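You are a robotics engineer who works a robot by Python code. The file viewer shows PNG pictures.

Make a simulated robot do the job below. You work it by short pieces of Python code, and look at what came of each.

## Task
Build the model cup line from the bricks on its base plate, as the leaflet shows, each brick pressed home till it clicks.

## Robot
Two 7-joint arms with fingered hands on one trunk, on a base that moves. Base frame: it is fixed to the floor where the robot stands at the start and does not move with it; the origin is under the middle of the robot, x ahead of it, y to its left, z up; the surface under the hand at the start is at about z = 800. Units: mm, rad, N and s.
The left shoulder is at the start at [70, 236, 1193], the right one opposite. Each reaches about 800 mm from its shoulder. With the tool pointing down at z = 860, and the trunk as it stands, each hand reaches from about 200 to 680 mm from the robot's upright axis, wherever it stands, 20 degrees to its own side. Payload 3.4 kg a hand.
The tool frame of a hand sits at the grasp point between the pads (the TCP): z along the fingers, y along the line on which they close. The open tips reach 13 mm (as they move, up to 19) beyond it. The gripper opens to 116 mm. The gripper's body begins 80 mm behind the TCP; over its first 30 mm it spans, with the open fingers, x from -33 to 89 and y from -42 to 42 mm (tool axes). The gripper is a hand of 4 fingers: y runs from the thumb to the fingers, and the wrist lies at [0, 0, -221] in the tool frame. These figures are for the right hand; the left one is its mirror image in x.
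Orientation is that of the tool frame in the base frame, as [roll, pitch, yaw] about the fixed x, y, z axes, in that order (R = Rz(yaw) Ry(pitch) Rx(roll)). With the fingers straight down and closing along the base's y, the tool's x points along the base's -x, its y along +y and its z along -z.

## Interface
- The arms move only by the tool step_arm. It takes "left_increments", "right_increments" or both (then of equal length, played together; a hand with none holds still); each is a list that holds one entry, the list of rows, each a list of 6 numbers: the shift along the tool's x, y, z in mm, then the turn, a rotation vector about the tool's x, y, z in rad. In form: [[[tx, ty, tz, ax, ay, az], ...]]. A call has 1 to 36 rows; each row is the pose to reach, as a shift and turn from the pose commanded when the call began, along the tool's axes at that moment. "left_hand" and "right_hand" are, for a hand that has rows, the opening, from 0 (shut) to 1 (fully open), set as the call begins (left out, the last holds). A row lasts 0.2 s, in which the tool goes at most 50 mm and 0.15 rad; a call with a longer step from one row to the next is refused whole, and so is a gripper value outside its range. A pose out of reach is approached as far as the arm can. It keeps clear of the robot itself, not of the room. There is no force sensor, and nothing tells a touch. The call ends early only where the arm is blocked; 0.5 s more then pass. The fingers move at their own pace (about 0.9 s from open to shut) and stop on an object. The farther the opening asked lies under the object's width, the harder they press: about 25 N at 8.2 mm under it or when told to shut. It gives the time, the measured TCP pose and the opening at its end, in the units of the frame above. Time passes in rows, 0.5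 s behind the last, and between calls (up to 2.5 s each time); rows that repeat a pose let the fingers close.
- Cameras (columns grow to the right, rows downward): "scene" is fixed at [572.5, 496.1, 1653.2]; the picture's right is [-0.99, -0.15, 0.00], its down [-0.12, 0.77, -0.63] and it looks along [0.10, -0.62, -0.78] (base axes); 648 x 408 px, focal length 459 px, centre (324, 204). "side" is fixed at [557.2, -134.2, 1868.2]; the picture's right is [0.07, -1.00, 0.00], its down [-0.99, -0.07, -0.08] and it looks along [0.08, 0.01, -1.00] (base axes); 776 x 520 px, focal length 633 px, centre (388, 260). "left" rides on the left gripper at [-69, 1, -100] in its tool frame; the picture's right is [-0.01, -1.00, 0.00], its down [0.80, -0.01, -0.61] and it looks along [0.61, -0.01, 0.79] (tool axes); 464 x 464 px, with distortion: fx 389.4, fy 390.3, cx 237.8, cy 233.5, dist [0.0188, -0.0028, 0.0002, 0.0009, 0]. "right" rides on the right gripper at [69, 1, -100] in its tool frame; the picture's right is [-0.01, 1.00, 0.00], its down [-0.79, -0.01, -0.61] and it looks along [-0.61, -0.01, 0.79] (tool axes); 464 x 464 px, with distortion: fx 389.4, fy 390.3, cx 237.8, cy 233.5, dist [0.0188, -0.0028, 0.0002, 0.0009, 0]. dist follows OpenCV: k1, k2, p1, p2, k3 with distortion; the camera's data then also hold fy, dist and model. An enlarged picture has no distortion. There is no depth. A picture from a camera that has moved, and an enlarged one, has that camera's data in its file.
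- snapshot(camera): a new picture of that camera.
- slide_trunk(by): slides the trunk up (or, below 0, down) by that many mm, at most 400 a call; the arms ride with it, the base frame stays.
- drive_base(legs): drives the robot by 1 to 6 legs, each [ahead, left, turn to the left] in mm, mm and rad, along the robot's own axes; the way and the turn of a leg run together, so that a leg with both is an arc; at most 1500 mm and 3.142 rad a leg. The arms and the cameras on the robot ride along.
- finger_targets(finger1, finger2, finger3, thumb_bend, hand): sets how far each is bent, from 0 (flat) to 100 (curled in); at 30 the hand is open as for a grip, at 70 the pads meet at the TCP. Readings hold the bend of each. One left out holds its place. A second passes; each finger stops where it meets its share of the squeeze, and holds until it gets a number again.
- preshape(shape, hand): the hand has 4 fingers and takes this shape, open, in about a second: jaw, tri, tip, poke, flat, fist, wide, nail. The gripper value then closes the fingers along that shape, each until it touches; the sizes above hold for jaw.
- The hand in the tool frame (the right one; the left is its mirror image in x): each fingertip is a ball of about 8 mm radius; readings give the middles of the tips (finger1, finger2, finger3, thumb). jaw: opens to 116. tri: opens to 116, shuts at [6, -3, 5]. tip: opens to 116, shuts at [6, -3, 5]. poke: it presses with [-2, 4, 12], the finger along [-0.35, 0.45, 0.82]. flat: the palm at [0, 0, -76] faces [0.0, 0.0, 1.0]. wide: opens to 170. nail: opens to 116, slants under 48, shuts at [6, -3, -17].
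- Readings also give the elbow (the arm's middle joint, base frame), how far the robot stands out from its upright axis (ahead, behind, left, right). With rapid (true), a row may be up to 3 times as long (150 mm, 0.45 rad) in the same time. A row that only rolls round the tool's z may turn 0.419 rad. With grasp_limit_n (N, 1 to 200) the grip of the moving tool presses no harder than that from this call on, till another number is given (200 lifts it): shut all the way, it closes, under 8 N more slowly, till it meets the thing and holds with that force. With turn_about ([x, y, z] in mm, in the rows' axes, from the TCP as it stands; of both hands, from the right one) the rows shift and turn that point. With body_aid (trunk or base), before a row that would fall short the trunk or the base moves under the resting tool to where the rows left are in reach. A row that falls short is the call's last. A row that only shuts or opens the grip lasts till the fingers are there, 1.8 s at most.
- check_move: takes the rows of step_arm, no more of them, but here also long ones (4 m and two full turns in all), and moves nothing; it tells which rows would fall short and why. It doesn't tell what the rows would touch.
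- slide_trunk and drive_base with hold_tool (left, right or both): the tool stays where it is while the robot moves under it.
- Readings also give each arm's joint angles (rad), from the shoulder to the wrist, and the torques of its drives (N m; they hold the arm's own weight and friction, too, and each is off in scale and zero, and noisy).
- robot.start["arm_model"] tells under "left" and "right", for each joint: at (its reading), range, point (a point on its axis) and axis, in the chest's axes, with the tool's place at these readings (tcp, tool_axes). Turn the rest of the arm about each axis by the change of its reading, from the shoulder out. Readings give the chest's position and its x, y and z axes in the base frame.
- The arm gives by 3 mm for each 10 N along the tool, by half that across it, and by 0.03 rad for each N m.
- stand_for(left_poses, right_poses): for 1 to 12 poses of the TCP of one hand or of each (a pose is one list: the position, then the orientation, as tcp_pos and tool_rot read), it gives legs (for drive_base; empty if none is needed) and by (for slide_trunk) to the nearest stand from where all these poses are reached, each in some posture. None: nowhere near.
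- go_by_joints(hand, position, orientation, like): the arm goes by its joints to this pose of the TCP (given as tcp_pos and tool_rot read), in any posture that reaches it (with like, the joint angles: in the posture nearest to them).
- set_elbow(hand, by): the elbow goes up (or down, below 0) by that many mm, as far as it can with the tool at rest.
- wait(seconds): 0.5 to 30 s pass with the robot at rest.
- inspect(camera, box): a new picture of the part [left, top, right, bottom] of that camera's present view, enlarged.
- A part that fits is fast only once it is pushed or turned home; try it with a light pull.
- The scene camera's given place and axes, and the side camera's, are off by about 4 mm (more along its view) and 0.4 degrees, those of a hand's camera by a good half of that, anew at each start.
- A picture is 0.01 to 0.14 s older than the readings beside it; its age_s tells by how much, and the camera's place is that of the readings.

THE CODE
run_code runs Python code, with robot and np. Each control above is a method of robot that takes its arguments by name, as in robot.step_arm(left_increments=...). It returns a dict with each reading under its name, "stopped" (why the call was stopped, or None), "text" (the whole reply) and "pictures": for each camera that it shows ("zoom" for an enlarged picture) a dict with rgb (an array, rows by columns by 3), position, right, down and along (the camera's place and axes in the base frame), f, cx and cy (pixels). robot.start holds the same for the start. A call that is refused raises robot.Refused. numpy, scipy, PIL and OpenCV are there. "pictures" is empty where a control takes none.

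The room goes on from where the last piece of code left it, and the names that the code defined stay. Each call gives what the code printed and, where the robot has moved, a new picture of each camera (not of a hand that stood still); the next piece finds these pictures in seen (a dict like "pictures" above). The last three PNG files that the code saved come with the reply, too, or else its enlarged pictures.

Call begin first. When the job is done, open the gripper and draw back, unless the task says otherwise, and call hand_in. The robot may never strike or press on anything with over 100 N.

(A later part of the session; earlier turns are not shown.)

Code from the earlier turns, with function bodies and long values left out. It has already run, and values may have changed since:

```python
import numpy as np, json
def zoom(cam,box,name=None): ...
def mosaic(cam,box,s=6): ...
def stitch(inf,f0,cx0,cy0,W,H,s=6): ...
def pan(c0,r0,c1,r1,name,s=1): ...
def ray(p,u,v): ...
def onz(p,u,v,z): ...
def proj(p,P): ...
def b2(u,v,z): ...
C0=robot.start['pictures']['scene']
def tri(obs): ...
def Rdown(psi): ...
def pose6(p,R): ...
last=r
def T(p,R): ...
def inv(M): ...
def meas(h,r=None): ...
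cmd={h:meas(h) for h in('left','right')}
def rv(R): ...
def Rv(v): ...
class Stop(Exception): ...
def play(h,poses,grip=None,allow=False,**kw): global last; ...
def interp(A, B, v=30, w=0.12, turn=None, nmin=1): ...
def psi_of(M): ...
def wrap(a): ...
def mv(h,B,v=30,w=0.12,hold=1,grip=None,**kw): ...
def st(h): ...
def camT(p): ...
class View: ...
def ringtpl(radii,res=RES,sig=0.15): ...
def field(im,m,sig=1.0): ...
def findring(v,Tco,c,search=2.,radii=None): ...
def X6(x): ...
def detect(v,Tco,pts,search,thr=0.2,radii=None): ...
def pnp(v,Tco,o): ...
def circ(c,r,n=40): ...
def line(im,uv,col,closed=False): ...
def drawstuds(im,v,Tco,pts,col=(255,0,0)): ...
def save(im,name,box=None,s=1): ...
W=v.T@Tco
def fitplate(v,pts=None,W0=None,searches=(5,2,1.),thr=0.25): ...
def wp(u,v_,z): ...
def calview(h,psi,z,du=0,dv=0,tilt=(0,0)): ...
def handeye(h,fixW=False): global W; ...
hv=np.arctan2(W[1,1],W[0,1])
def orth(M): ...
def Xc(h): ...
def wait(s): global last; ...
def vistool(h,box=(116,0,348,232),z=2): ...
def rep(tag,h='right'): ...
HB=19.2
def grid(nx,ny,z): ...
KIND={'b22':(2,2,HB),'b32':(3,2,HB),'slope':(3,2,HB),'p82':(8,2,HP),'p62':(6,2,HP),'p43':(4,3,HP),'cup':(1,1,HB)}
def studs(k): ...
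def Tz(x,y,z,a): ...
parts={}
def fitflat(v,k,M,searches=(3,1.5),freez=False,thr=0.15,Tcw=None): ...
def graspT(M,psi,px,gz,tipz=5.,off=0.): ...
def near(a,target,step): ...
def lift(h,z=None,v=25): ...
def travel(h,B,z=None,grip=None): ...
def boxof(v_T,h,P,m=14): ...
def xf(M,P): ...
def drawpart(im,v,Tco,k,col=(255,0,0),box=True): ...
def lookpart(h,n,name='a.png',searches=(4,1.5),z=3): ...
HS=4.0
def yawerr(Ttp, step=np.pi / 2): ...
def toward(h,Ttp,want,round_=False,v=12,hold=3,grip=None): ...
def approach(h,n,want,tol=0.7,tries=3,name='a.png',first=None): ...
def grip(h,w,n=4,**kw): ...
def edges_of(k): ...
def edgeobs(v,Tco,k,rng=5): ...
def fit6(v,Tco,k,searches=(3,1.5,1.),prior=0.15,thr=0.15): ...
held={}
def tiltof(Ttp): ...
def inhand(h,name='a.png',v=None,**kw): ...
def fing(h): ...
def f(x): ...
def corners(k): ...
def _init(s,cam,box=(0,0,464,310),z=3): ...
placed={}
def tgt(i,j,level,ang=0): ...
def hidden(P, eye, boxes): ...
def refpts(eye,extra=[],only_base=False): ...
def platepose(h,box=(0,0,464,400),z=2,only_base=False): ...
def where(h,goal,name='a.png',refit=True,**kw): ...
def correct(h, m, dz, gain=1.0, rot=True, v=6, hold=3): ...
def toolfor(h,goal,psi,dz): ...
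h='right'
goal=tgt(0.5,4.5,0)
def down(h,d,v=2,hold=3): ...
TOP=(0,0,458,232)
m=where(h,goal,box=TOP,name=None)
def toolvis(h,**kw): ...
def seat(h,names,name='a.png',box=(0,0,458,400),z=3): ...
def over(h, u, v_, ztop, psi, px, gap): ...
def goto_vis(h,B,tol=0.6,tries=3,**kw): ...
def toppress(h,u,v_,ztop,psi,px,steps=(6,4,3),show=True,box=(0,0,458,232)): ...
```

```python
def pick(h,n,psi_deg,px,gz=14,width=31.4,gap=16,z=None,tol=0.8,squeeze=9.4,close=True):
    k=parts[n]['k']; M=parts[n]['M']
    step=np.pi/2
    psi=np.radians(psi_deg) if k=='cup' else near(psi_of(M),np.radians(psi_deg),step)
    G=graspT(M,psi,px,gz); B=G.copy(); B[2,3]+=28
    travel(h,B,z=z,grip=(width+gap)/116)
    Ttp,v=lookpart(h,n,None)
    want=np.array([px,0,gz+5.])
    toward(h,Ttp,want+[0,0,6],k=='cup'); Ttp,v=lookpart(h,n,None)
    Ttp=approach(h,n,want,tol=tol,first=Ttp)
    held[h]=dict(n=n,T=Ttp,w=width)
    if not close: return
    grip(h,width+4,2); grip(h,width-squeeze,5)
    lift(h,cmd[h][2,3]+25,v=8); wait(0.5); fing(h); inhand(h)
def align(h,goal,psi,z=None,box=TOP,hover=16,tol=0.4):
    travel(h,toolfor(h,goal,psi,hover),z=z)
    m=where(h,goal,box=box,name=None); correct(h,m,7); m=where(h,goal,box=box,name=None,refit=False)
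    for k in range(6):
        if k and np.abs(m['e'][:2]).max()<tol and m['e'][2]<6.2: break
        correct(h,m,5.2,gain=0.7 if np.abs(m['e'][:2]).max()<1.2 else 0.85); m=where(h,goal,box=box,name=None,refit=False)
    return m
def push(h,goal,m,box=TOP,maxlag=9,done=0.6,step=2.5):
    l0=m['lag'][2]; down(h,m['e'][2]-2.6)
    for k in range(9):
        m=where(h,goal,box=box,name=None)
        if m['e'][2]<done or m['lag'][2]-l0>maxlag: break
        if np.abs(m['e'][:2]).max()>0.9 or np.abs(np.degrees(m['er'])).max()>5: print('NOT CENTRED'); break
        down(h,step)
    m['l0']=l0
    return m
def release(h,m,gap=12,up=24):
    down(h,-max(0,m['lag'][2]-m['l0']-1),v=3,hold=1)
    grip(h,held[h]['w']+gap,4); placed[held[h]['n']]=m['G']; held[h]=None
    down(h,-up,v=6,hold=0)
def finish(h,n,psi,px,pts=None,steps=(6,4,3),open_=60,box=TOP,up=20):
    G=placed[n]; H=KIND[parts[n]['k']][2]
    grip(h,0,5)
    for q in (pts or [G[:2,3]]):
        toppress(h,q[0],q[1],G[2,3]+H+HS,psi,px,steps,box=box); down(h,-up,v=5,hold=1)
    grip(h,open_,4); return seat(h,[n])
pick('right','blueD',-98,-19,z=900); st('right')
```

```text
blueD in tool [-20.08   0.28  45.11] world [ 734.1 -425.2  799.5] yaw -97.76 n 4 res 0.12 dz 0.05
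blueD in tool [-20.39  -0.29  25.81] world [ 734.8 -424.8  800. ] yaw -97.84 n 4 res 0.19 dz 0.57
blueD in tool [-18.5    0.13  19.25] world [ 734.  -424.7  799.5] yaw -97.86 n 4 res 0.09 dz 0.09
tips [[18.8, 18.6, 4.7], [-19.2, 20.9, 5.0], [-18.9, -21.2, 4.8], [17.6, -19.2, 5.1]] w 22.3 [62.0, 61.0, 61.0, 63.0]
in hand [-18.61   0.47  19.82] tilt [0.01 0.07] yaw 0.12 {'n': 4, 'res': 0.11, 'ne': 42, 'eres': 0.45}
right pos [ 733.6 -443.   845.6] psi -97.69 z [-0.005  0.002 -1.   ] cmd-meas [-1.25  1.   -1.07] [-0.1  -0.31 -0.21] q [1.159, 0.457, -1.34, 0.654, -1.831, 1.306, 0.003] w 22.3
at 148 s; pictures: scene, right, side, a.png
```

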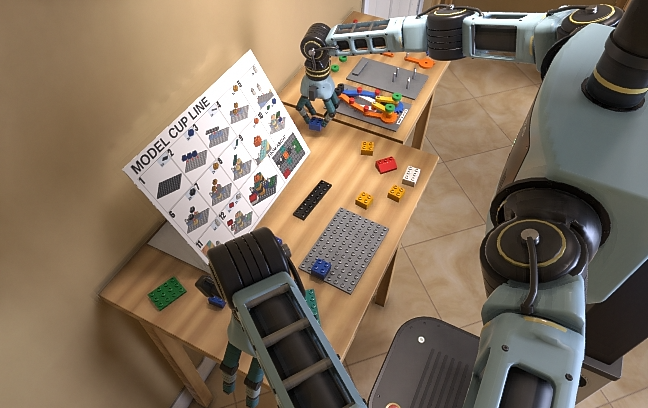

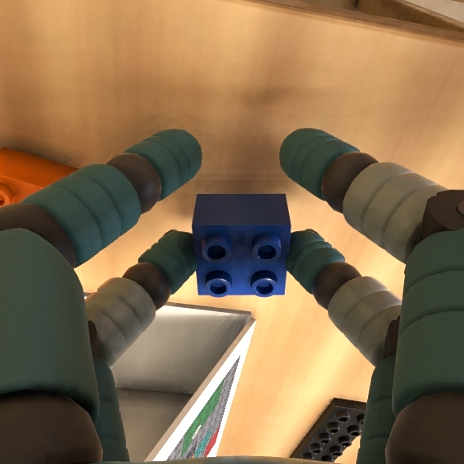

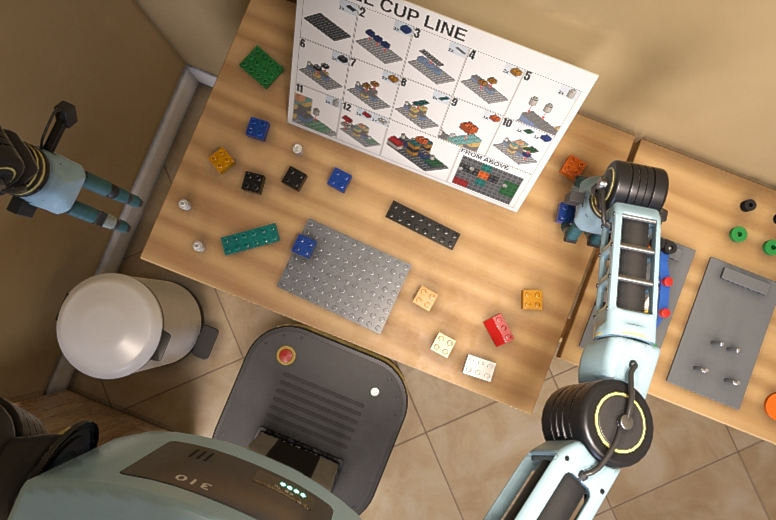

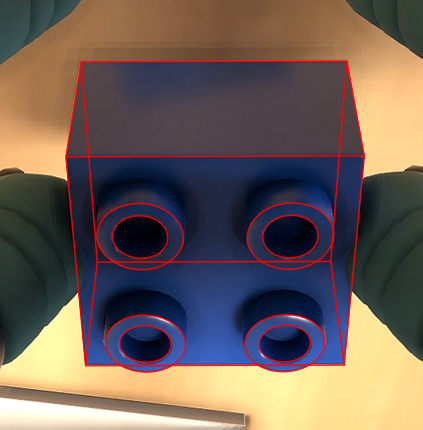

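```python
lift(h,890); mv(h,T([660,-380,890],Rdown(hv-np.pi/2)),hold=0)
goal=tgt(3.5,4.5,0)
m=align(h,goal,hv-np.pi/2,z=885)
m=push(h,goal,m); inhand(h)
```

```text
in hand [-18.35   0.36  19.5 ] tilt [-0.17 -0.01] yaw 0.15 {'n': 4, 'res': 0.22, 'ne': 42, 'eres': 0.55}
  off uvz [ 1.01 -0.9  16.63] rot [ 0.01  0.14 -0.05] refs 31 0.11 vis-cmd [-1.28 -0.44  0.2 ]
  off uvz [-0.67  0.48  7.02] rot [ 0.06  0.13 -0.06] refs 22 0.11 vis-cmd [-0.65 -0.01  0.17]
  off uvz [ 0.71 -0.05  5.32] rot [-0.2  -0.59 -0.05] refs 25 0.14 vis-cmd [-1.03 -0.63  0.49]
  off uvz [0.09 0.52 4.74] rot [0.08 0.45 0.27] refs 24 0.17 vis-cmd [-0.48 -0.87 -0.13]
  off uvz [-0.02  0.15  5.41] rot [ 0.18 -0.02 -0.18] refs 25 0.14 vis-cmd [-0.58 -0.77  0.09]
in hand [-18.65   0.29  19.27] tilt [0.59 0.13] yaw 0.03 {'n': 4, 'res': 0.16, 'ne': 42, 'eres': 0.65}
  off uvz [0.11 0.   3.61] rot [ 0.35  0.87 -0.09] refs 22 0.14 vis-cmd [-0.97 -1.14  0.84]
in hand [-18.26   0.16  18.87] tilt [-0.6   0.17] yaw 0.01 {'n': 4, 'res': 0.16, 'ne': 42, 'eres': 0.47}
  off uvz [0.09 0.01 3.23] rot [ 0.47 -0.17 -0.12] refs 23 0.14 vis-cmd [-0.99 -0.74  2.5 ]
in hand [-18.22   0.38  18.63] tilt [-0.85 -0.03] yaw 0.07 {'n': 4, 'res': 0.13, 'ne': 42, 'eres': 0.55}
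  off uvz [0.06 0.02 2.94] rot [ 0.23 -0.29 -0.08] refs 22 0.14 vis-cmd [-0.73 -0.81  4.43]
in hand [-18.23   0.43  18.68] tilt [-0.87 -0.04] yaw 0.07 {'n': 4, 'res': 0.2, 'ne': 42, 'eres': 0.61}
  off uvz [0.06 0.05 0.45] rot [ 0.17 -0.31 -0.08] refs 22 0.14 vis-cmd [-0.64 -0.85  4.49]
in hand [-18.24   0.44  18.67] tilt [-0.83 -0.08] yaw 0.06 {'n': 4, 'res': 0.18, 'ne': 41, 'eres': 0.51}
at 163 s; pictures: scene, right, side, a.png
```

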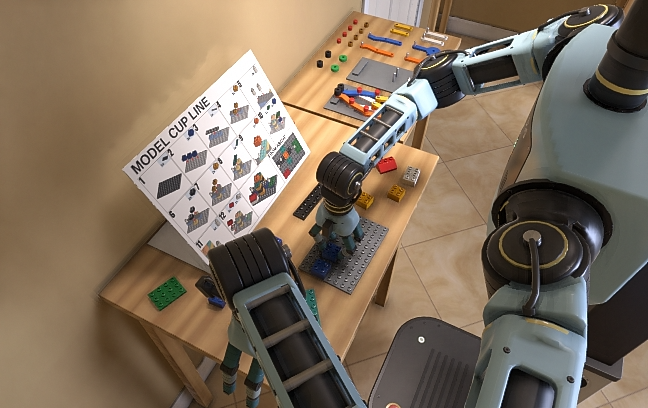

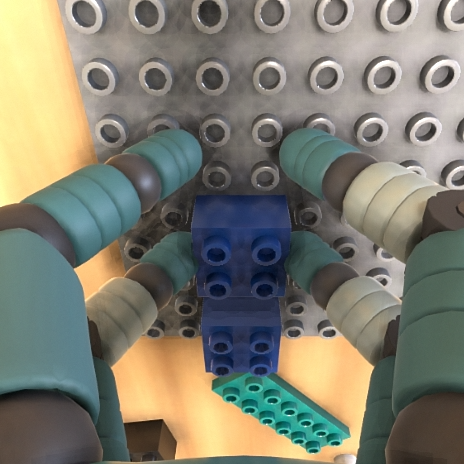

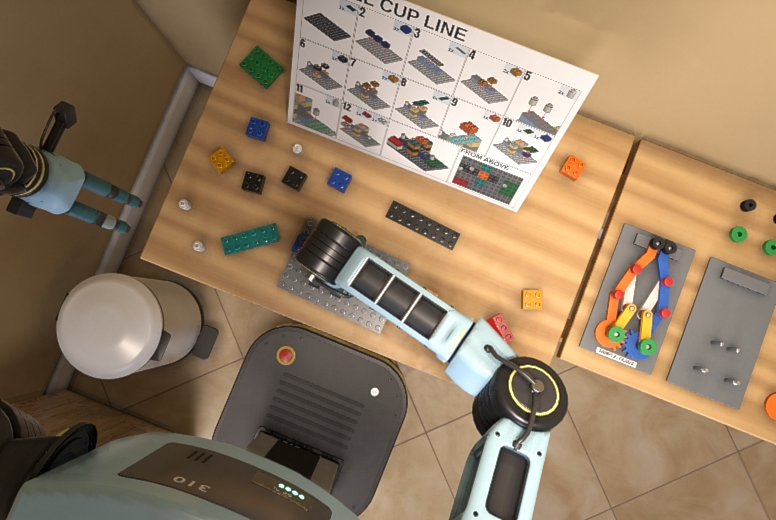

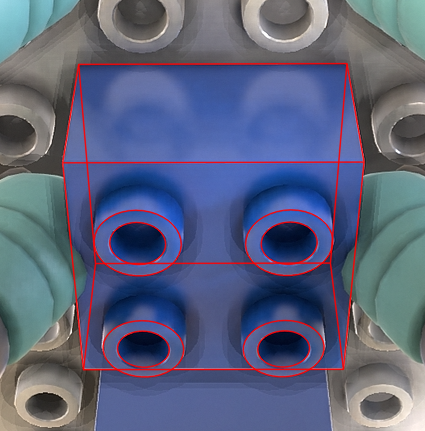

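```python
release(h,m); out=finish(h,'blueD',hv-np.pi/2,-19)
import shutil; shutil.copy('a.png','b.png')
if abs(out['blueD'][0][2])<0.2:
    pick(h,'blueB',-113,-19,z=880); st(h)
```

```text
press: tcp [ 0.97 -0.35 -0.02] lag 7.08 tips [[-18.9, 5.1, 3.6], [-18.8, -4.4, 2.7]]
  press: tcp [ 1.51 -0.37 -0.57] lag 10.53 tips [[-18.9, 5.1, 3.6], [-18.8, -4.4, 2.7]]
  press: tcp [ 1.64 -0.01 -1.47] lag 12.63 tips [[-19.5, 5.7, 3.1], [-18.8, -4.4, 2.7]]
  seat blueD off [-0.08  0.02  0.04] rot [0.08 0.15 0.  ] {'n': 4, 'res': 0.28, 'ne': 43, 'eres': 0.74} refs 48
blueB in tool [-18.25  -0.19  46.02] world [771.7 -46.5 799.8] yaw -113.2 n 4 res 0.04 dz 0.39
blueB in tool [-19.54   1.75  25.02] world [770.7 -45.9 800. ] yaw -113.07 n 4 res 0.08 dz 0.53
blueB in tool [-19.34  -0.66  19.88] world [771.4 -45.9 799.6] yaw -113.12 n 4 res 0.09 dz 0.12
blueB in tool [-18.99  -0.92  19.76] world [771.6 -46.  799.3] yaw -113.14 n 4 res 0.09 dz -0.11
blueB in tool [-19.29   0.37  18.77] world [771.8 -45.3 798.9] yaw -113.11 n 4 res 0.13 dz -0.5
tips [[19.1, 18.6, 3.0], [-18.8, 21.1, 5.4], [-19.1, -21.2, 4.6], [17.8, -19.0, 5.2]] w 22.4 [62.0, 61.0, 61.0, 63.0]
in hand [-19.56   0.54  18.85] tilt [-0.26 -0.05] yaw 0.05 {'n': 4, 'res': 0.21, 'ne': 43, 'eres': 0.44}
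right pos [764.3 -65.5 844.9] psi -113.45 z [ 0.001  0.004 -1.   ] cmd-meas [-0.08  1.83 -2.14] [-0.22  0.06  0.16] q [1.117, -0.204, -1.435, 0.682, -2.028, 1.365, 0.993] w 22.4
at 191 s; pictures: scene, right, side, b.png, a.png
```

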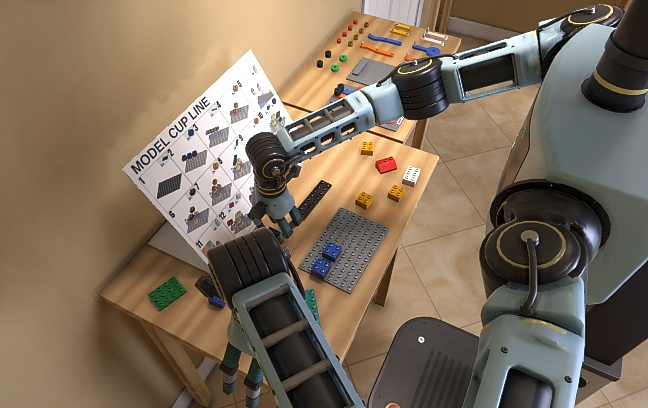

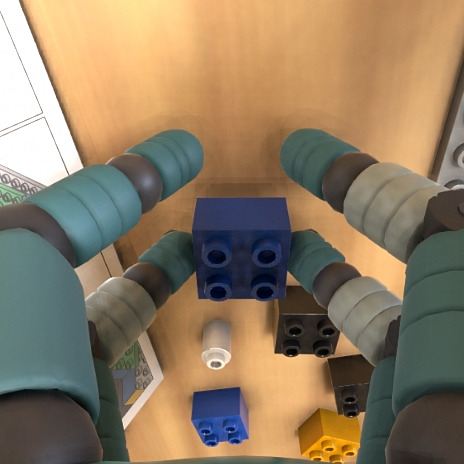

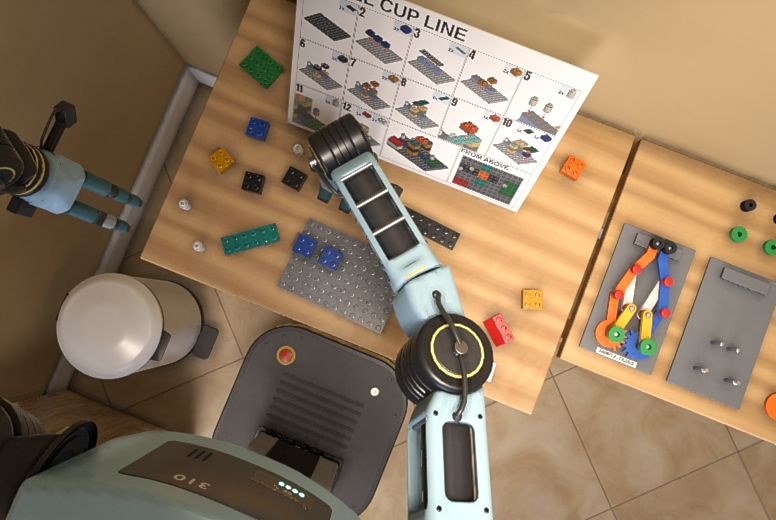

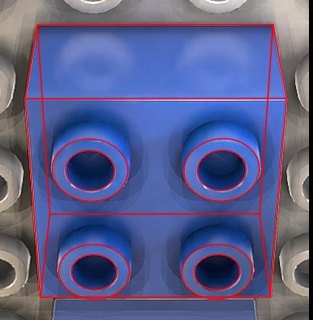

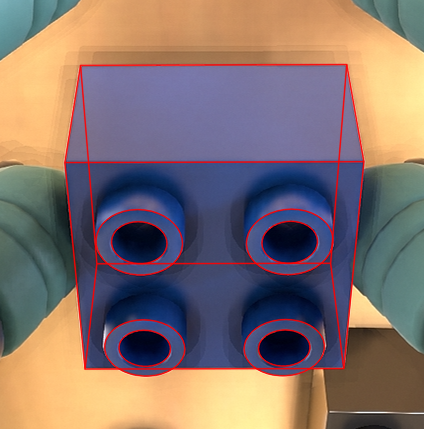

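```python
def ok(m): return m['e'][2]<1.2 and np.abs(m['e'][:2]).max()<0.6
goal=tgt(6.5,4.5,0)
m=align(h,goal,hv-np.pi/2,z=875)
m=push(h,goal,m)
if ok(m):
    release(h,m); out=finish(h,'blueB',hv-np.pi/2,-19)
```

```text
in hand [-19.4    0.38  18.55] tilt [-0.41 -0.15] yaw 0.09 {'n': 4, 'res': 0.31, 'ne': 42, 'eres': 0.57}
  off uvz [ 2.06 -0.8  18.24] rot [-0.03 -0.11 -0.  ] refs 28 0.07 vis-cmd [-1.58 -1.45  1.93]
  off uvz [0.25 0.55 6.35] rot [-0.03 -0.08 -0.01] refs 25 0.12 vis-cmd [-1.14 -1.85  1.31]
  off uvz [-0.54  0.51  5.55] rot [-0.01 -0.08 -0.01] refs 24 0.15 vis-cmd [-0.59 -1.38  1.68]
  off uvz [-1.02  0.47  5.06] rot [-0.01 -0.08 -0.01] refs 24 0.13 vis-cmd [ 0.02 -0.66  1.56]
  off uvz [-0.12 -0.04  3.64] rot [0.02 0.29 0.21] refs 22 0.11 vis-cmd [-0.19 -0.88 -0.09]
in hand [-19.13   0.29  18.39] tilt [-1.29  0.05] yaw 0.25 {'n': 4, 'res': 0.18, 'ne': 43, 'eres': 0.41}
  off uvz [0.07 0.07 3.72] rot [ 0.22 -0.62 -0.01] refs 22 0.11 vis-cmd [-0.17 -0.79  0.87]
in hand [-19.18   0.13  17.9 ] tilt [-1.1   0.15] yaw 0.22 {'n': 4, 'res': 0.2, 'ne': 43, 'eres': 0.45}
  off uvz [0.03 0.04 3.18] rot [ 0.46 -0.2  -0.03] refs 22 0.09 vis-cmd [-0.43 -0.78  2.25]
in hand [-19.4    0.16  17.7 ] tilt [-0.41  0.05] yaw 0.23 {'n': 4, 'res': 0.22, 'ne': 43, 'eres': 0.58}
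  off uvz [0.05 0.03 2.82] rot [0.37 0.62 0.02] refs 22 0.09 vis-cmd [-0.48 -1.05  4.15]
in hand [-19.35   0.08  17.69] tilt [-0.43  0.  ] yaw 0.21 {'n': 4, 'res': 0.18, 'ne': 43, 'eres': 0.51}
  off uvz [-0.    0.04  1.11] rot [ 0.33  0.48 -0.  ] refs 22 0.07 vis-cmd [-0.51 -0.89  4.99]
in hand [-19.42   0.04  17.73] tilt [-0.25  0.15] yaw 0.19 {'n': 4, 'res': 0.23, 'ne': 43, 'eres': 0.54}
  off uvz [-0.01  0.04  1.07] rot [ 0.26  0.49 -0.04] refs 22 0.10 vis-cmd [-0.51 -0.9   7.53]
in hand [-19.4    0.14  17.75] tilt [-0.21  0.01] yaw 0.22 {'n': 4, 'res': 0.21, 'ne': 43, 'eres': 0.58}
  off uvz [0.01 0.04 0.99] rot [ 0.2   0.5  -0.07] refs 22 0.09 vis-cmd [-0.43 -0.92  9.99]
  press: tcp [ 0.49 -0.5  -1.03] lag 4.95 tips [[-19.4, 1.7, 3.0], [-18.7, -6.6, 2.1]]
  press: tcp [ 0.43 -0.45 -2.08] lag 7.9 tips [[-19.4, 1.7, 3.0], [-19.5, -7.3, 0.7]]
  press: tcp [ 0.66 -0.57 -2.32] lag 10.66 tips [[-18.5, 3.2, 3.1], [-19.6, -6.3, 1.2]]
  seat blueB off [-0.06  0.02  0.05] rot [ 0.08 -0.01 -0.01] {'n': 4, 'res': 0.28, 'ne': 43, 'eres': 0.76} refs 72
at 224 s; pictures: scene, right, side, a.png
```

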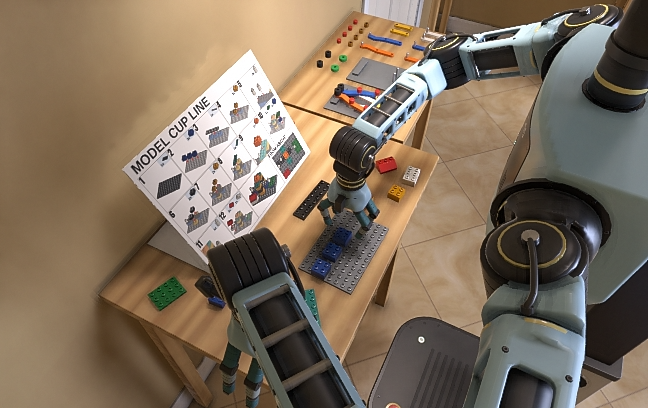

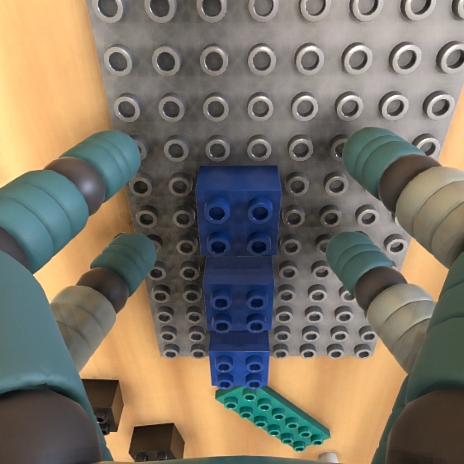

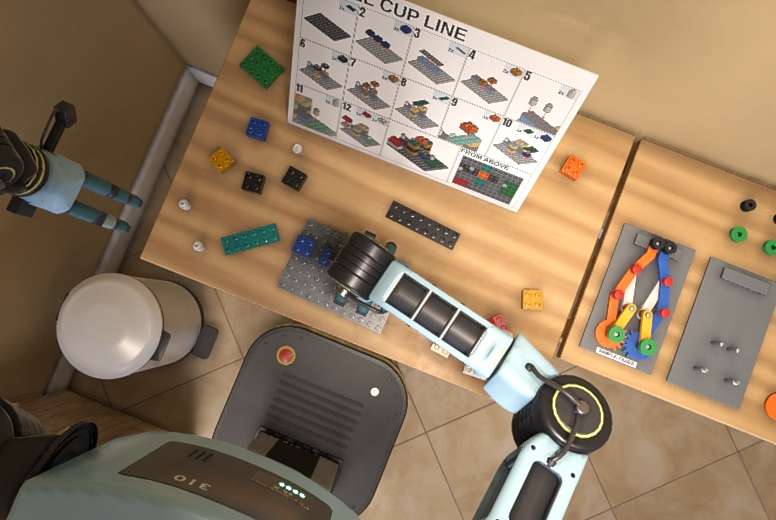

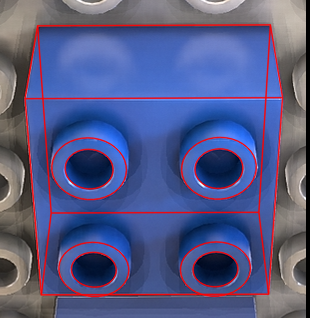

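```python
def inhand(h,name='a.png',v=None,**kw):
    H=held[h]; k=parts[H['n']]['k']
    bx=boxof(Xc(h),h,xf(H['T'],corners(k)),10)
    size=max(bx[2]-bx[0],bx[3]-bx[1])
    v=v or View(h,bx,5 if size<90 else 3 if size<155 else 2)
    Tco,info=fit6(v,inv(Xc(h))@H['T'],k,**kw); H['T']=Xc(h)@Tco
    print('in hand',H['T'][:3,3].round(2),'tilt',tiltof(H['T']),'yaw',np.degrees(yawerr(H['T'])).round(2),info)
    if name:
        im=v.im.copy(); drawpart(im,v,Tco,k); save(im,name,np.array(bx)*v.f/389.4+[-20,-20,20,20])
    return v
pick(h,'blkP',-113,0,gz=11,gap=12,z=875,close=False,tol=1.0)
for k in range(3):
    down(h,1.2); Ttp,v=lookpart(h,'blkP'); print(cmd[h][2,3].round(2),last['right_joint torques'])
held[h]['T']=Ttp
```

```text
blkP in tool [ 0.66 -0.02 43.93] world [ 705.4 -191.8  799.8] yaw -112.99 n 14 res 0.4 dz 0.4
blkP in tool [-0.22 -1.05 22.7 ] world [ 706.2 -192.2  799.4] yaw -113.04 n 14 res 0.31 dz -0.07
blkP in tool [-0.83 -0.01 16.22] world [ 706.  -192.1  799.2] yaw -113.01 n 16 res 0.64 dz -0.21
blkP in tool [-0.89  0.58 15.21] world [ 705.5 -191.7  799.2] yaw -112.95 n 16 res 0.49 dz -0.24
813.61 [11.54, 0.11, 5.18, 2.79, 0.02, -0.04, 0.12]
blkP in tool [-0.44  0.66 14.15] world [ 705.4 -191.3  798.9] yaw -112.87 n 16 res 0.66 dz -0.57
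812.41 [11.43, 0.26, 4.77, 2.36, -0.03, 0.07, 0.08]
blkP in tool [-0.56  0.63 13.82] world [ 705.5 -191.2  798.7] yaw -112.87 n 16 res 0.57 dz -0.79
811.21 [10.22, 0.44, 4.29, 2.13, -0.02, 0.0, 0.1]
at 232 s; pictures: scene, right, side, a.png
```

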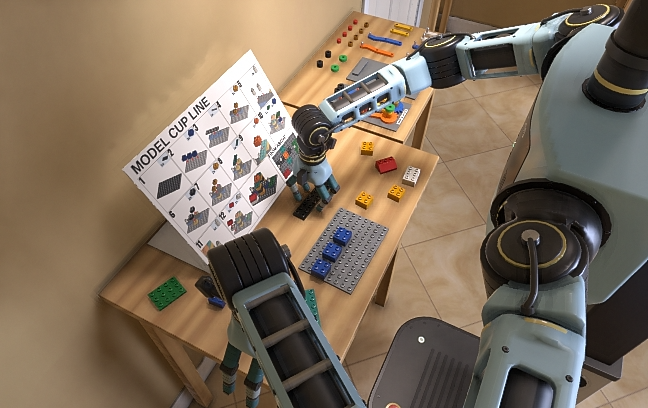

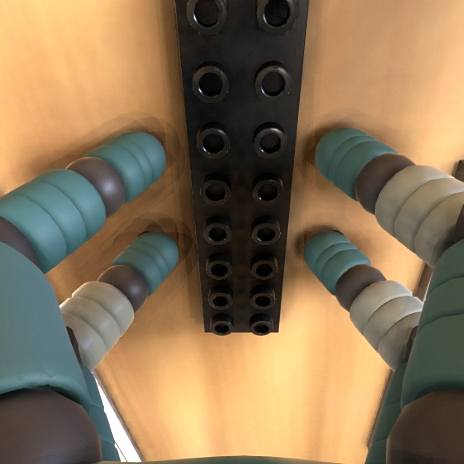

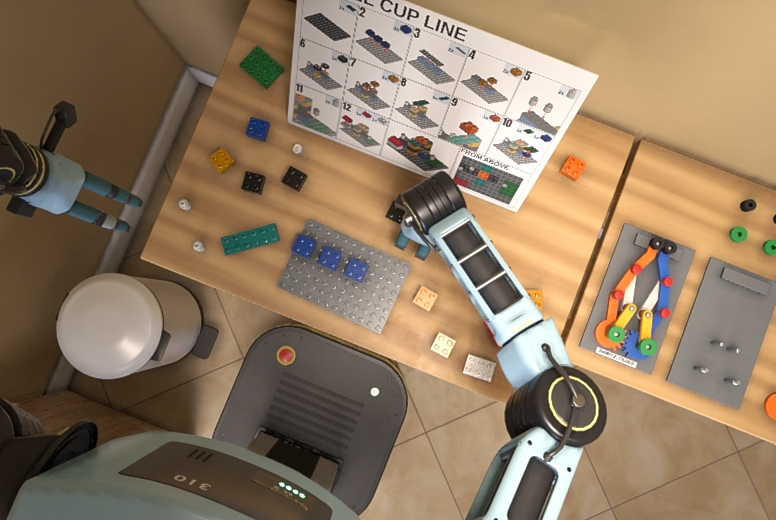

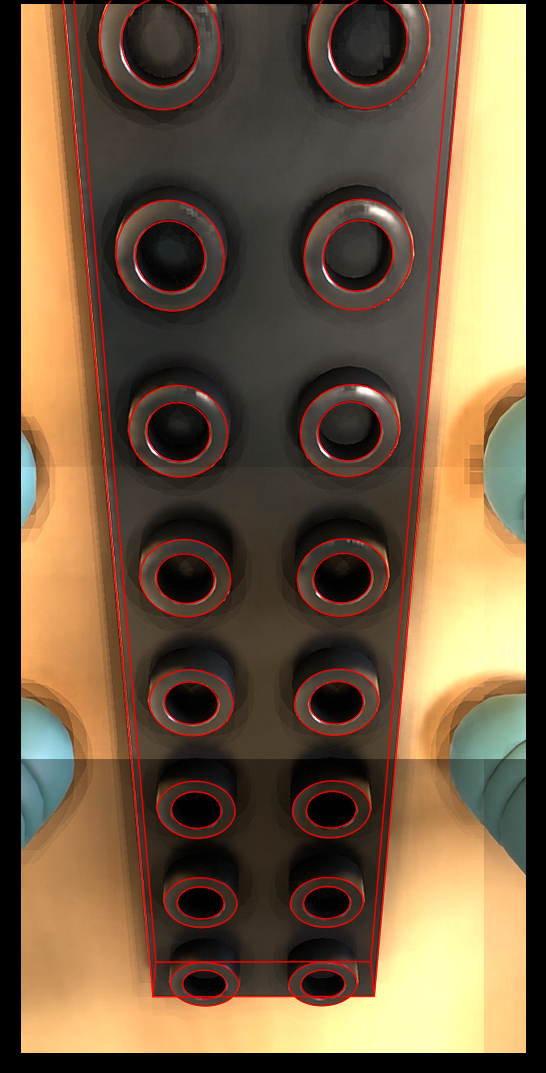

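```python
down(h,-0.6); grip(h,34,2); grip(h,22,5); fing(h); inhand(h,None)
lift(h,cmd[h][2,3]+12,v=3); wait(1); fing(h); inhand(h,None); wait(3); inhand(h)
```

```text
tips [[18.8, 21.7, 3.7], [-18.0, 21.3, 3.9], [-18.9, -18.1, 3.6], [17.4, -17.7, 4.4]] w 25.3 [61.0, 61.0, 63.0, 62.0]
in hand [-0.88  1.79 15.33] tilt [-0.14 -0.05] yaw 0.45 {'n': 14, 'res': 0.48, 'ne': 54, 'eres': 0.36}
tips [[19.7, 18.3, 5.5], [-18.9, 18.2, 4.4], [-19.1, -19.4, 4.4], [17.6, -19.3, 5.3]] w 22.0 [63.0, 63.0, 63.0, 62.0]
in hand [ 0.16  2.36 16.52] tilt [ 0.92 -3.85] yaw -0.78 {'n': 2, 'res': 2.92, 'ne': 34, 'eres': 0.36}
in hand [-0.56  2.91 17.55] tilt [ 10.22 -10.05] yaw -1.18 {'n': 6, 'res': 6.48, 'ne': 28, 'eres': 1.32}
at 241 s; pictures: scene, right, side, a.png
```

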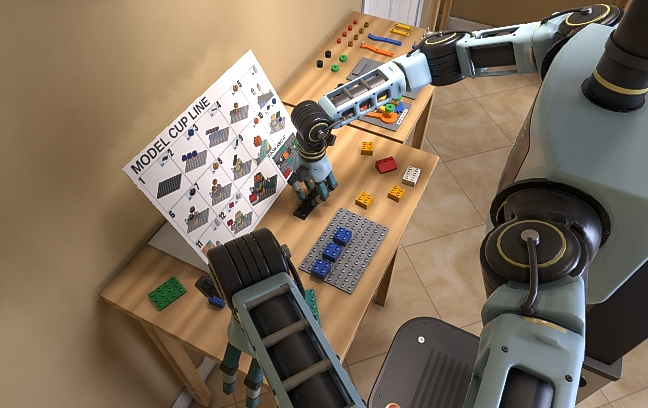

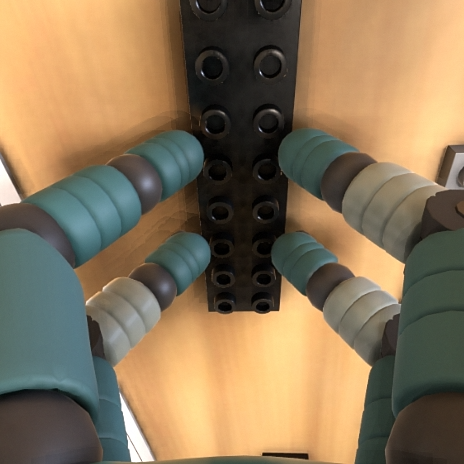

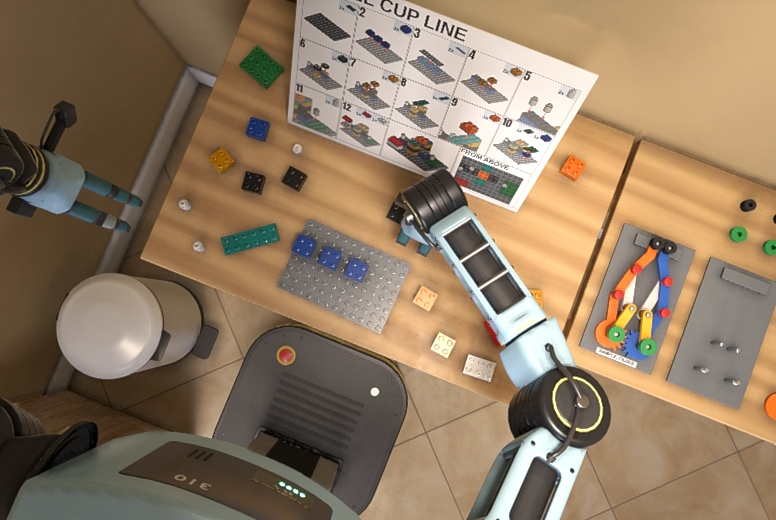

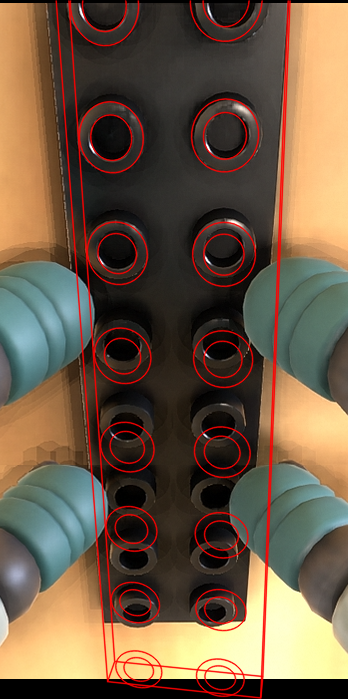

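```python
held[h]=None
grip(h,44,3); down(h,-20,v=8)
Ttp,v=lookpart(h,'blkP',None)
last=robot.preshape(shape='nail',hand='right')
for w in (56,48,44,40,36,32,28,24):
    grip(h,w,4); t=np.array(last['right_fingertips']); print(w,last['right_gripper_width'],'y',np.abs(t[:,1]).mean().round(1),'z',t[:,2].mean().round(1),last['right_bend'])
grip(h,42,4)
p=zoom('right',[100,130,380,410],'a.png')
u=proj(C0,cmd[h][:3,3]+[0,0,15]); p=zoom('scene',[u[0]-40,u[1]-30,u[0]+40,u[1]+30],'b.png')
```

```text
blkP in tool [ 0.69  2.08 44.33] world [ 704.7 -192.9  799.4] yaw -112.33 n 14 res 0.36 dz -0.09
56 56.3 y 34.5 z -8.9 [52.0, 53.0, 53.0, 48.0]
48 47.0 y 28.1 z -13.6 [58.0, 58.0, 58.0, 48.0]
44 43.8 y 26.9 z -15.6 [59.0, 59.0, 59.0, 48.0]
40 39.6 y 25.7 z -16.2 [60.0, 60.0, 60.0, 48.0]
36 36.1 y 25.0 z -17.0 [61.0, 61.0, 61.0, 48.0]
32 31.2 y 24.2 z -17.2 [63.0, 63.0, 63.0, 48.0]
28 28.0 y 21.6 z -17.9 [65.0, 65.0, 65.0, 48.0]
24 23.9 y 19.7 z -17.3 [67.0, 66.0, 67.0, 48.0]
at 256 s; pictures: scene, right, side, a.png, b.png
```

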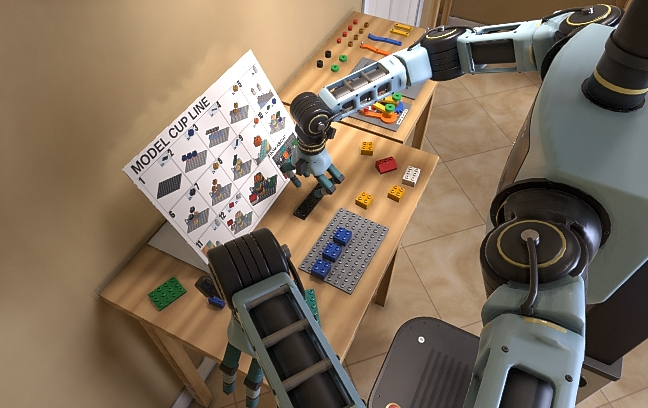

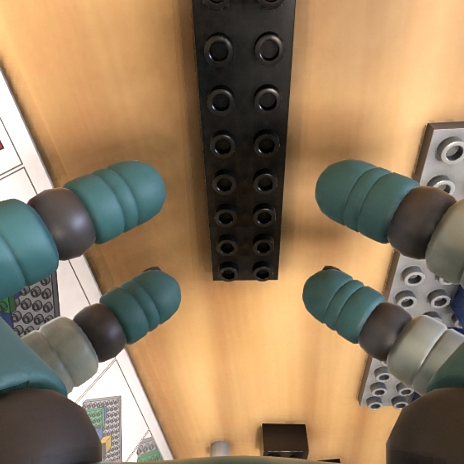

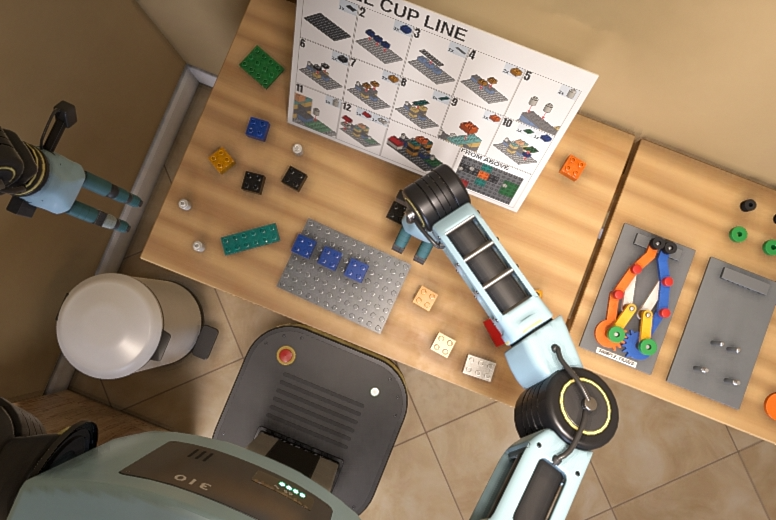

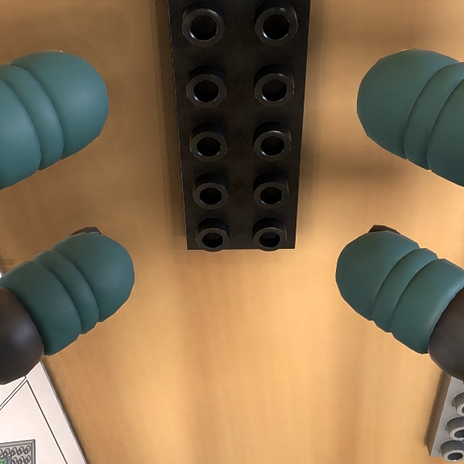

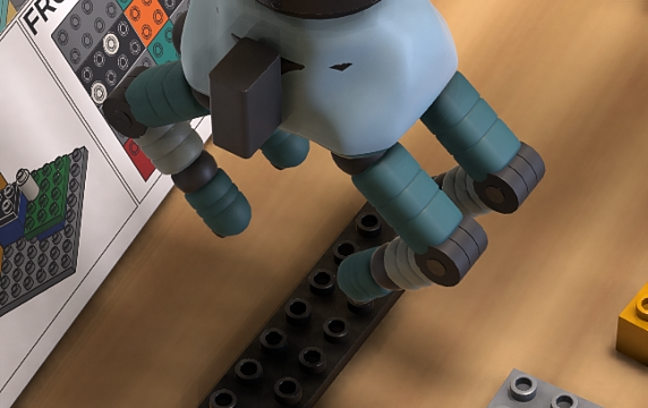

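```python
Ttp,v=lookpart(h,'blkP',None)
toward(h,Ttp,[0,0,10]); Ttp,v=lookpart(h,'blkP',None)
Ttp=approach(h,'blkP',[0,0,-2],tol=0.9,first=Ttp)
for k in range(7):
    z0=Ttp[2,3]; down(h,1.5); Ttp,v=lookpart(h,'blkP'); print(cmd[h][2,3].round(2),last['right_joint torques'])
    if z0-Ttp[2,3]<0.6 and k>0: break
fing(h)
```

```text
blkP in tool [ 0.65  1.95 44.22] world [ 704.7 -192.9  799.4] yaw -112.32 n 14 res 0.44 dz -0.03
blkP in tool [-0.09 -1.17  9.17] world [ 705.6 -193.4  799.9] yaw -112.3 n 16 res 0.6 dz 0.46
blkP in tool [ 0.14  0.22 -0.64] world [ 705.1 -193.1  799.1] yaw -112.35 n 16 res 0.43 dz -0.36
blkP in tool [ 0.48  0.22 -1.3 ] world [ 704.9 -192.9  799.3] yaw -112.4 n 16 res 0.69 dz -0.13
blkP in tool [ 0.07  0.85 -4.14] world [ 705.5 -193.2  799. ] yaw -112.33 n 16 res 0.41 dz -0.42
795.56 [11.38, 0.07, 5.06, 2.97, 0.02, -0.08, 0.11]
blkP in tool [-0.18  0.12 -5.38] world [ 705.3 -193.3  799.6] yaw -112.36 n 16 res 0.29 dz 0.16
794.06 [11.23, -0.29, 4.69, 3.0, 0.11, -0.03, 0.14]
blkP in tool [-0.4   0.59 -5.55] world [ 705.2 -193.2  799.2] yaw -112.35 n 16 res 0.43 dz -0.24
792.56 [11.11, 0.84, 4.69, 2.55, -0.05, 0.02, 0.12]
tips [[18.7, 27.7, -15.6], [-18.2, 26.9, -15.2], [-19.1, -26.6, -14.9], [18.3, -26.3, -14.9]] w 41.5 [60.0, 60.0, 60.0, 48.0]
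at 261 s; pictures: scene, right, side, a.png
```

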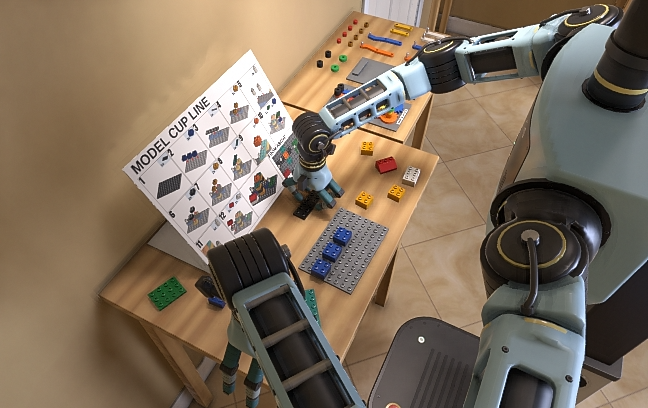

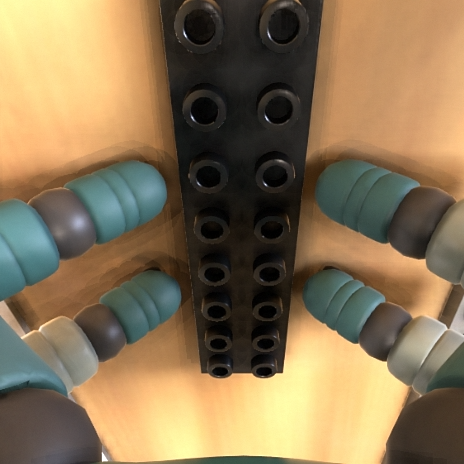

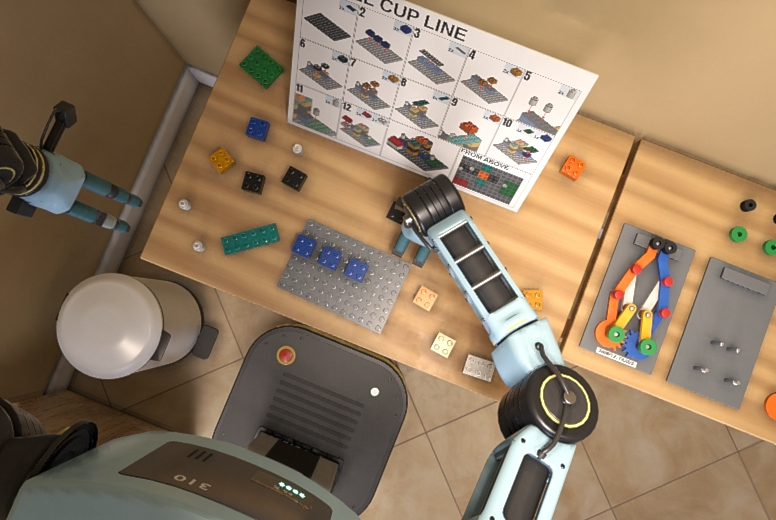

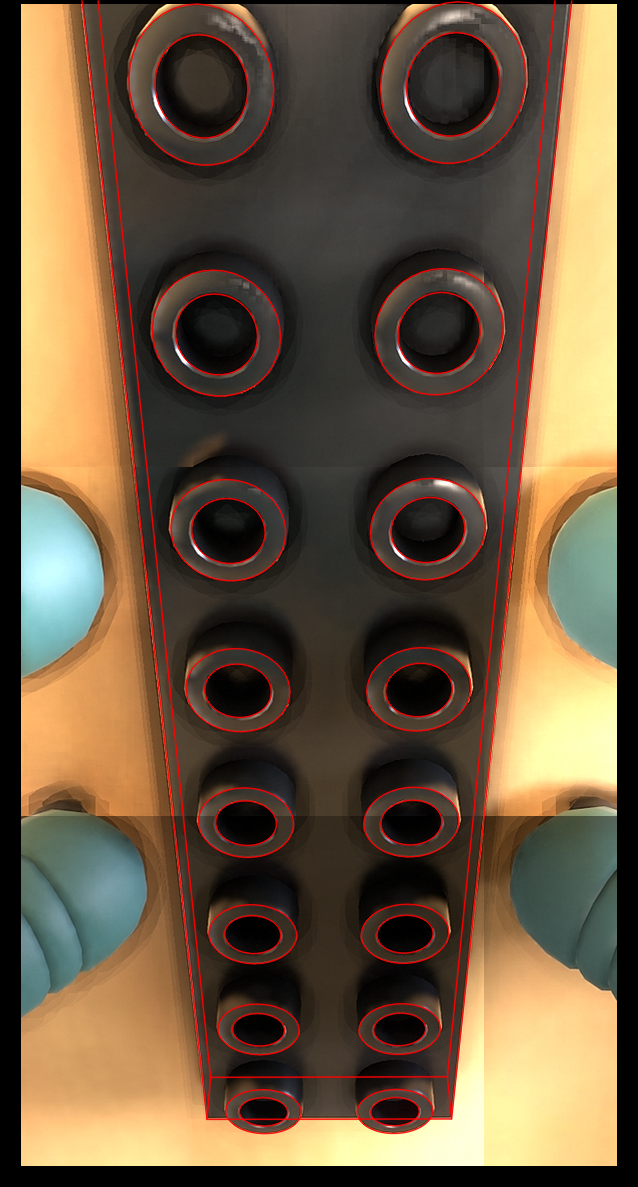

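```python
held[h]=dict(n='blkP',T=Ttp,w=31.4)
B=cmd[h].copy(); B[2,3]-=1.5
play(h,[B]*8,grip=0,grasp_limit_n=5); fing(h); inhand(h,None); print(last['right_joint torques'])
down(h,-8,v=4); fing(h); inhand(h)
```

```text
tips [[18.9, 17.5, -19.6], [-18.8, 17.8, -18.2], [-18.7, -17.8, -19.5], [18.5, -17.9, -18.7]] w 23.9 [69.0, 69.0, 68.0, 48.0]
in hand [ 0.18  0.32 -5.23] tilt [-0.09 -0.02] yaw -0.06 {'n': 16, 'res': 0.65, 'ne': 45, 'eres': 0.42}
[10.06, 0.48, 4.05, 1.71, -0.22, -0.2, 0.08]
tips [[18.9, 17.5, -19.6], [-18.8, 17.8, -18.2], [-18.7, -17.8, -19.5], [18.5, -17.9, -18.7]] w 23.5 [69.0, 69.0, 68.0, 48.0]
in hand [ 0.15  0.26 -4.85] tilt [-0.02  0.2 ] yaw -0.11 {'n': 16, 'res': 0.74, 'ne': 49, 'eres': 0.41}
at 264 s; pictures: scene, right, side, a.png
```

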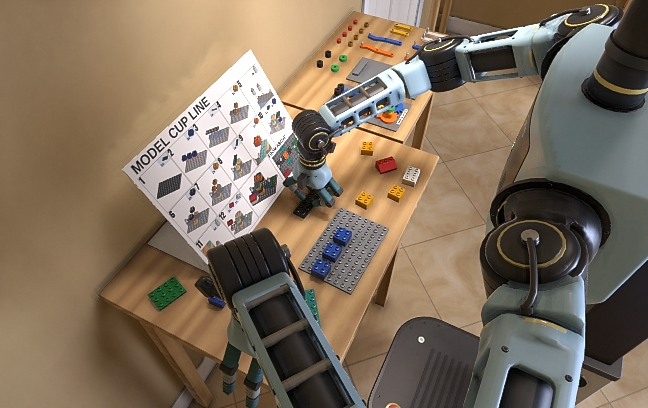

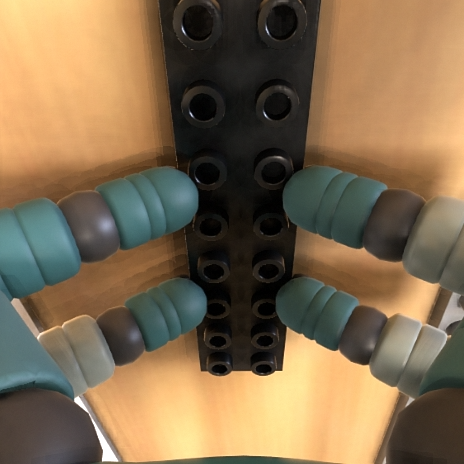

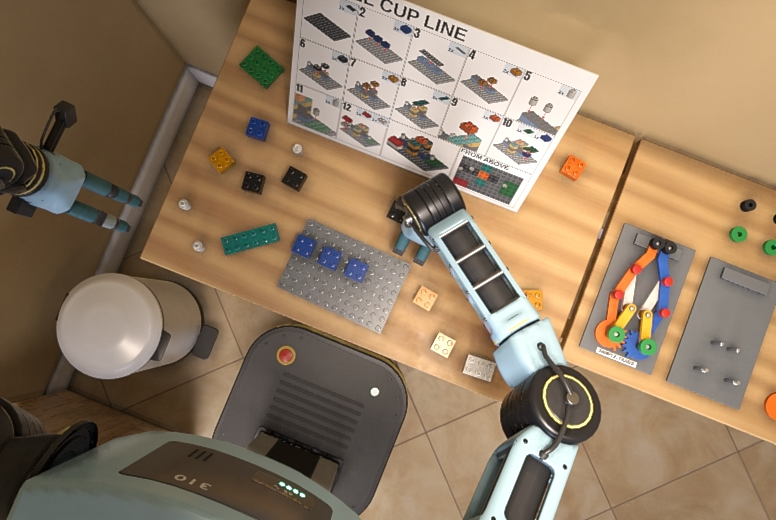

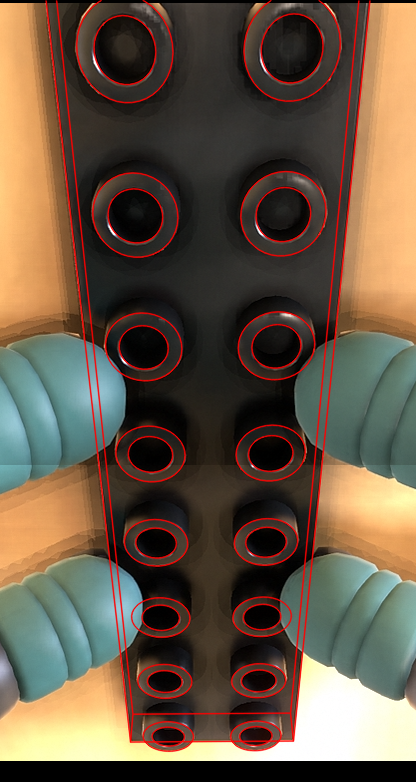

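```python
wait(5); inhand(h,None)
down(h,-16,v=8); wait(3); inhand(h,None); fing(h); st(h)
u=proj(C0,cmd[h][:3,3]+[0,0,0]); p=zoom('scene',[u[0]-40,u[1]-25,u[0]+40,u[1]+30],'b.png')
```

```text
in hand [ 0.15  0.27 -4.86] tilt [-0.    0.21] yaw -0.11 {'n': 16, 'res': 0.73, 'ne': 48, 'eres': 0.47}
in hand [ 0.1  -0.07 -4.1 ] tilt [ 0.53 -1.88] yaw -0.1 {'n': 16, 'res': 0.65, 'ne': 50, 'eres': 0.36}
tips [[19.1, 18.0, -17.8], [-18.8, 17.8, -18.2], [-19.0, -19.2, -17.6], [19.0, -18.7, -16.7]] w 22.0 [69.0, 69.0, 68.0, 48.0]
right pos [ 705.2 -191.5  815.3] psi -112.07 z [-0.     0.001 -1.   ] cmd-meas [ 0.06 -1.52 -0.24] [-0.07 -0.01 -0.1 ] q [1.028, 0.333, -1.457, 1.255, -2.042, 1.346, 1.011] w 22.0
at 273 s; pictures: scene, right, side, b.png
```

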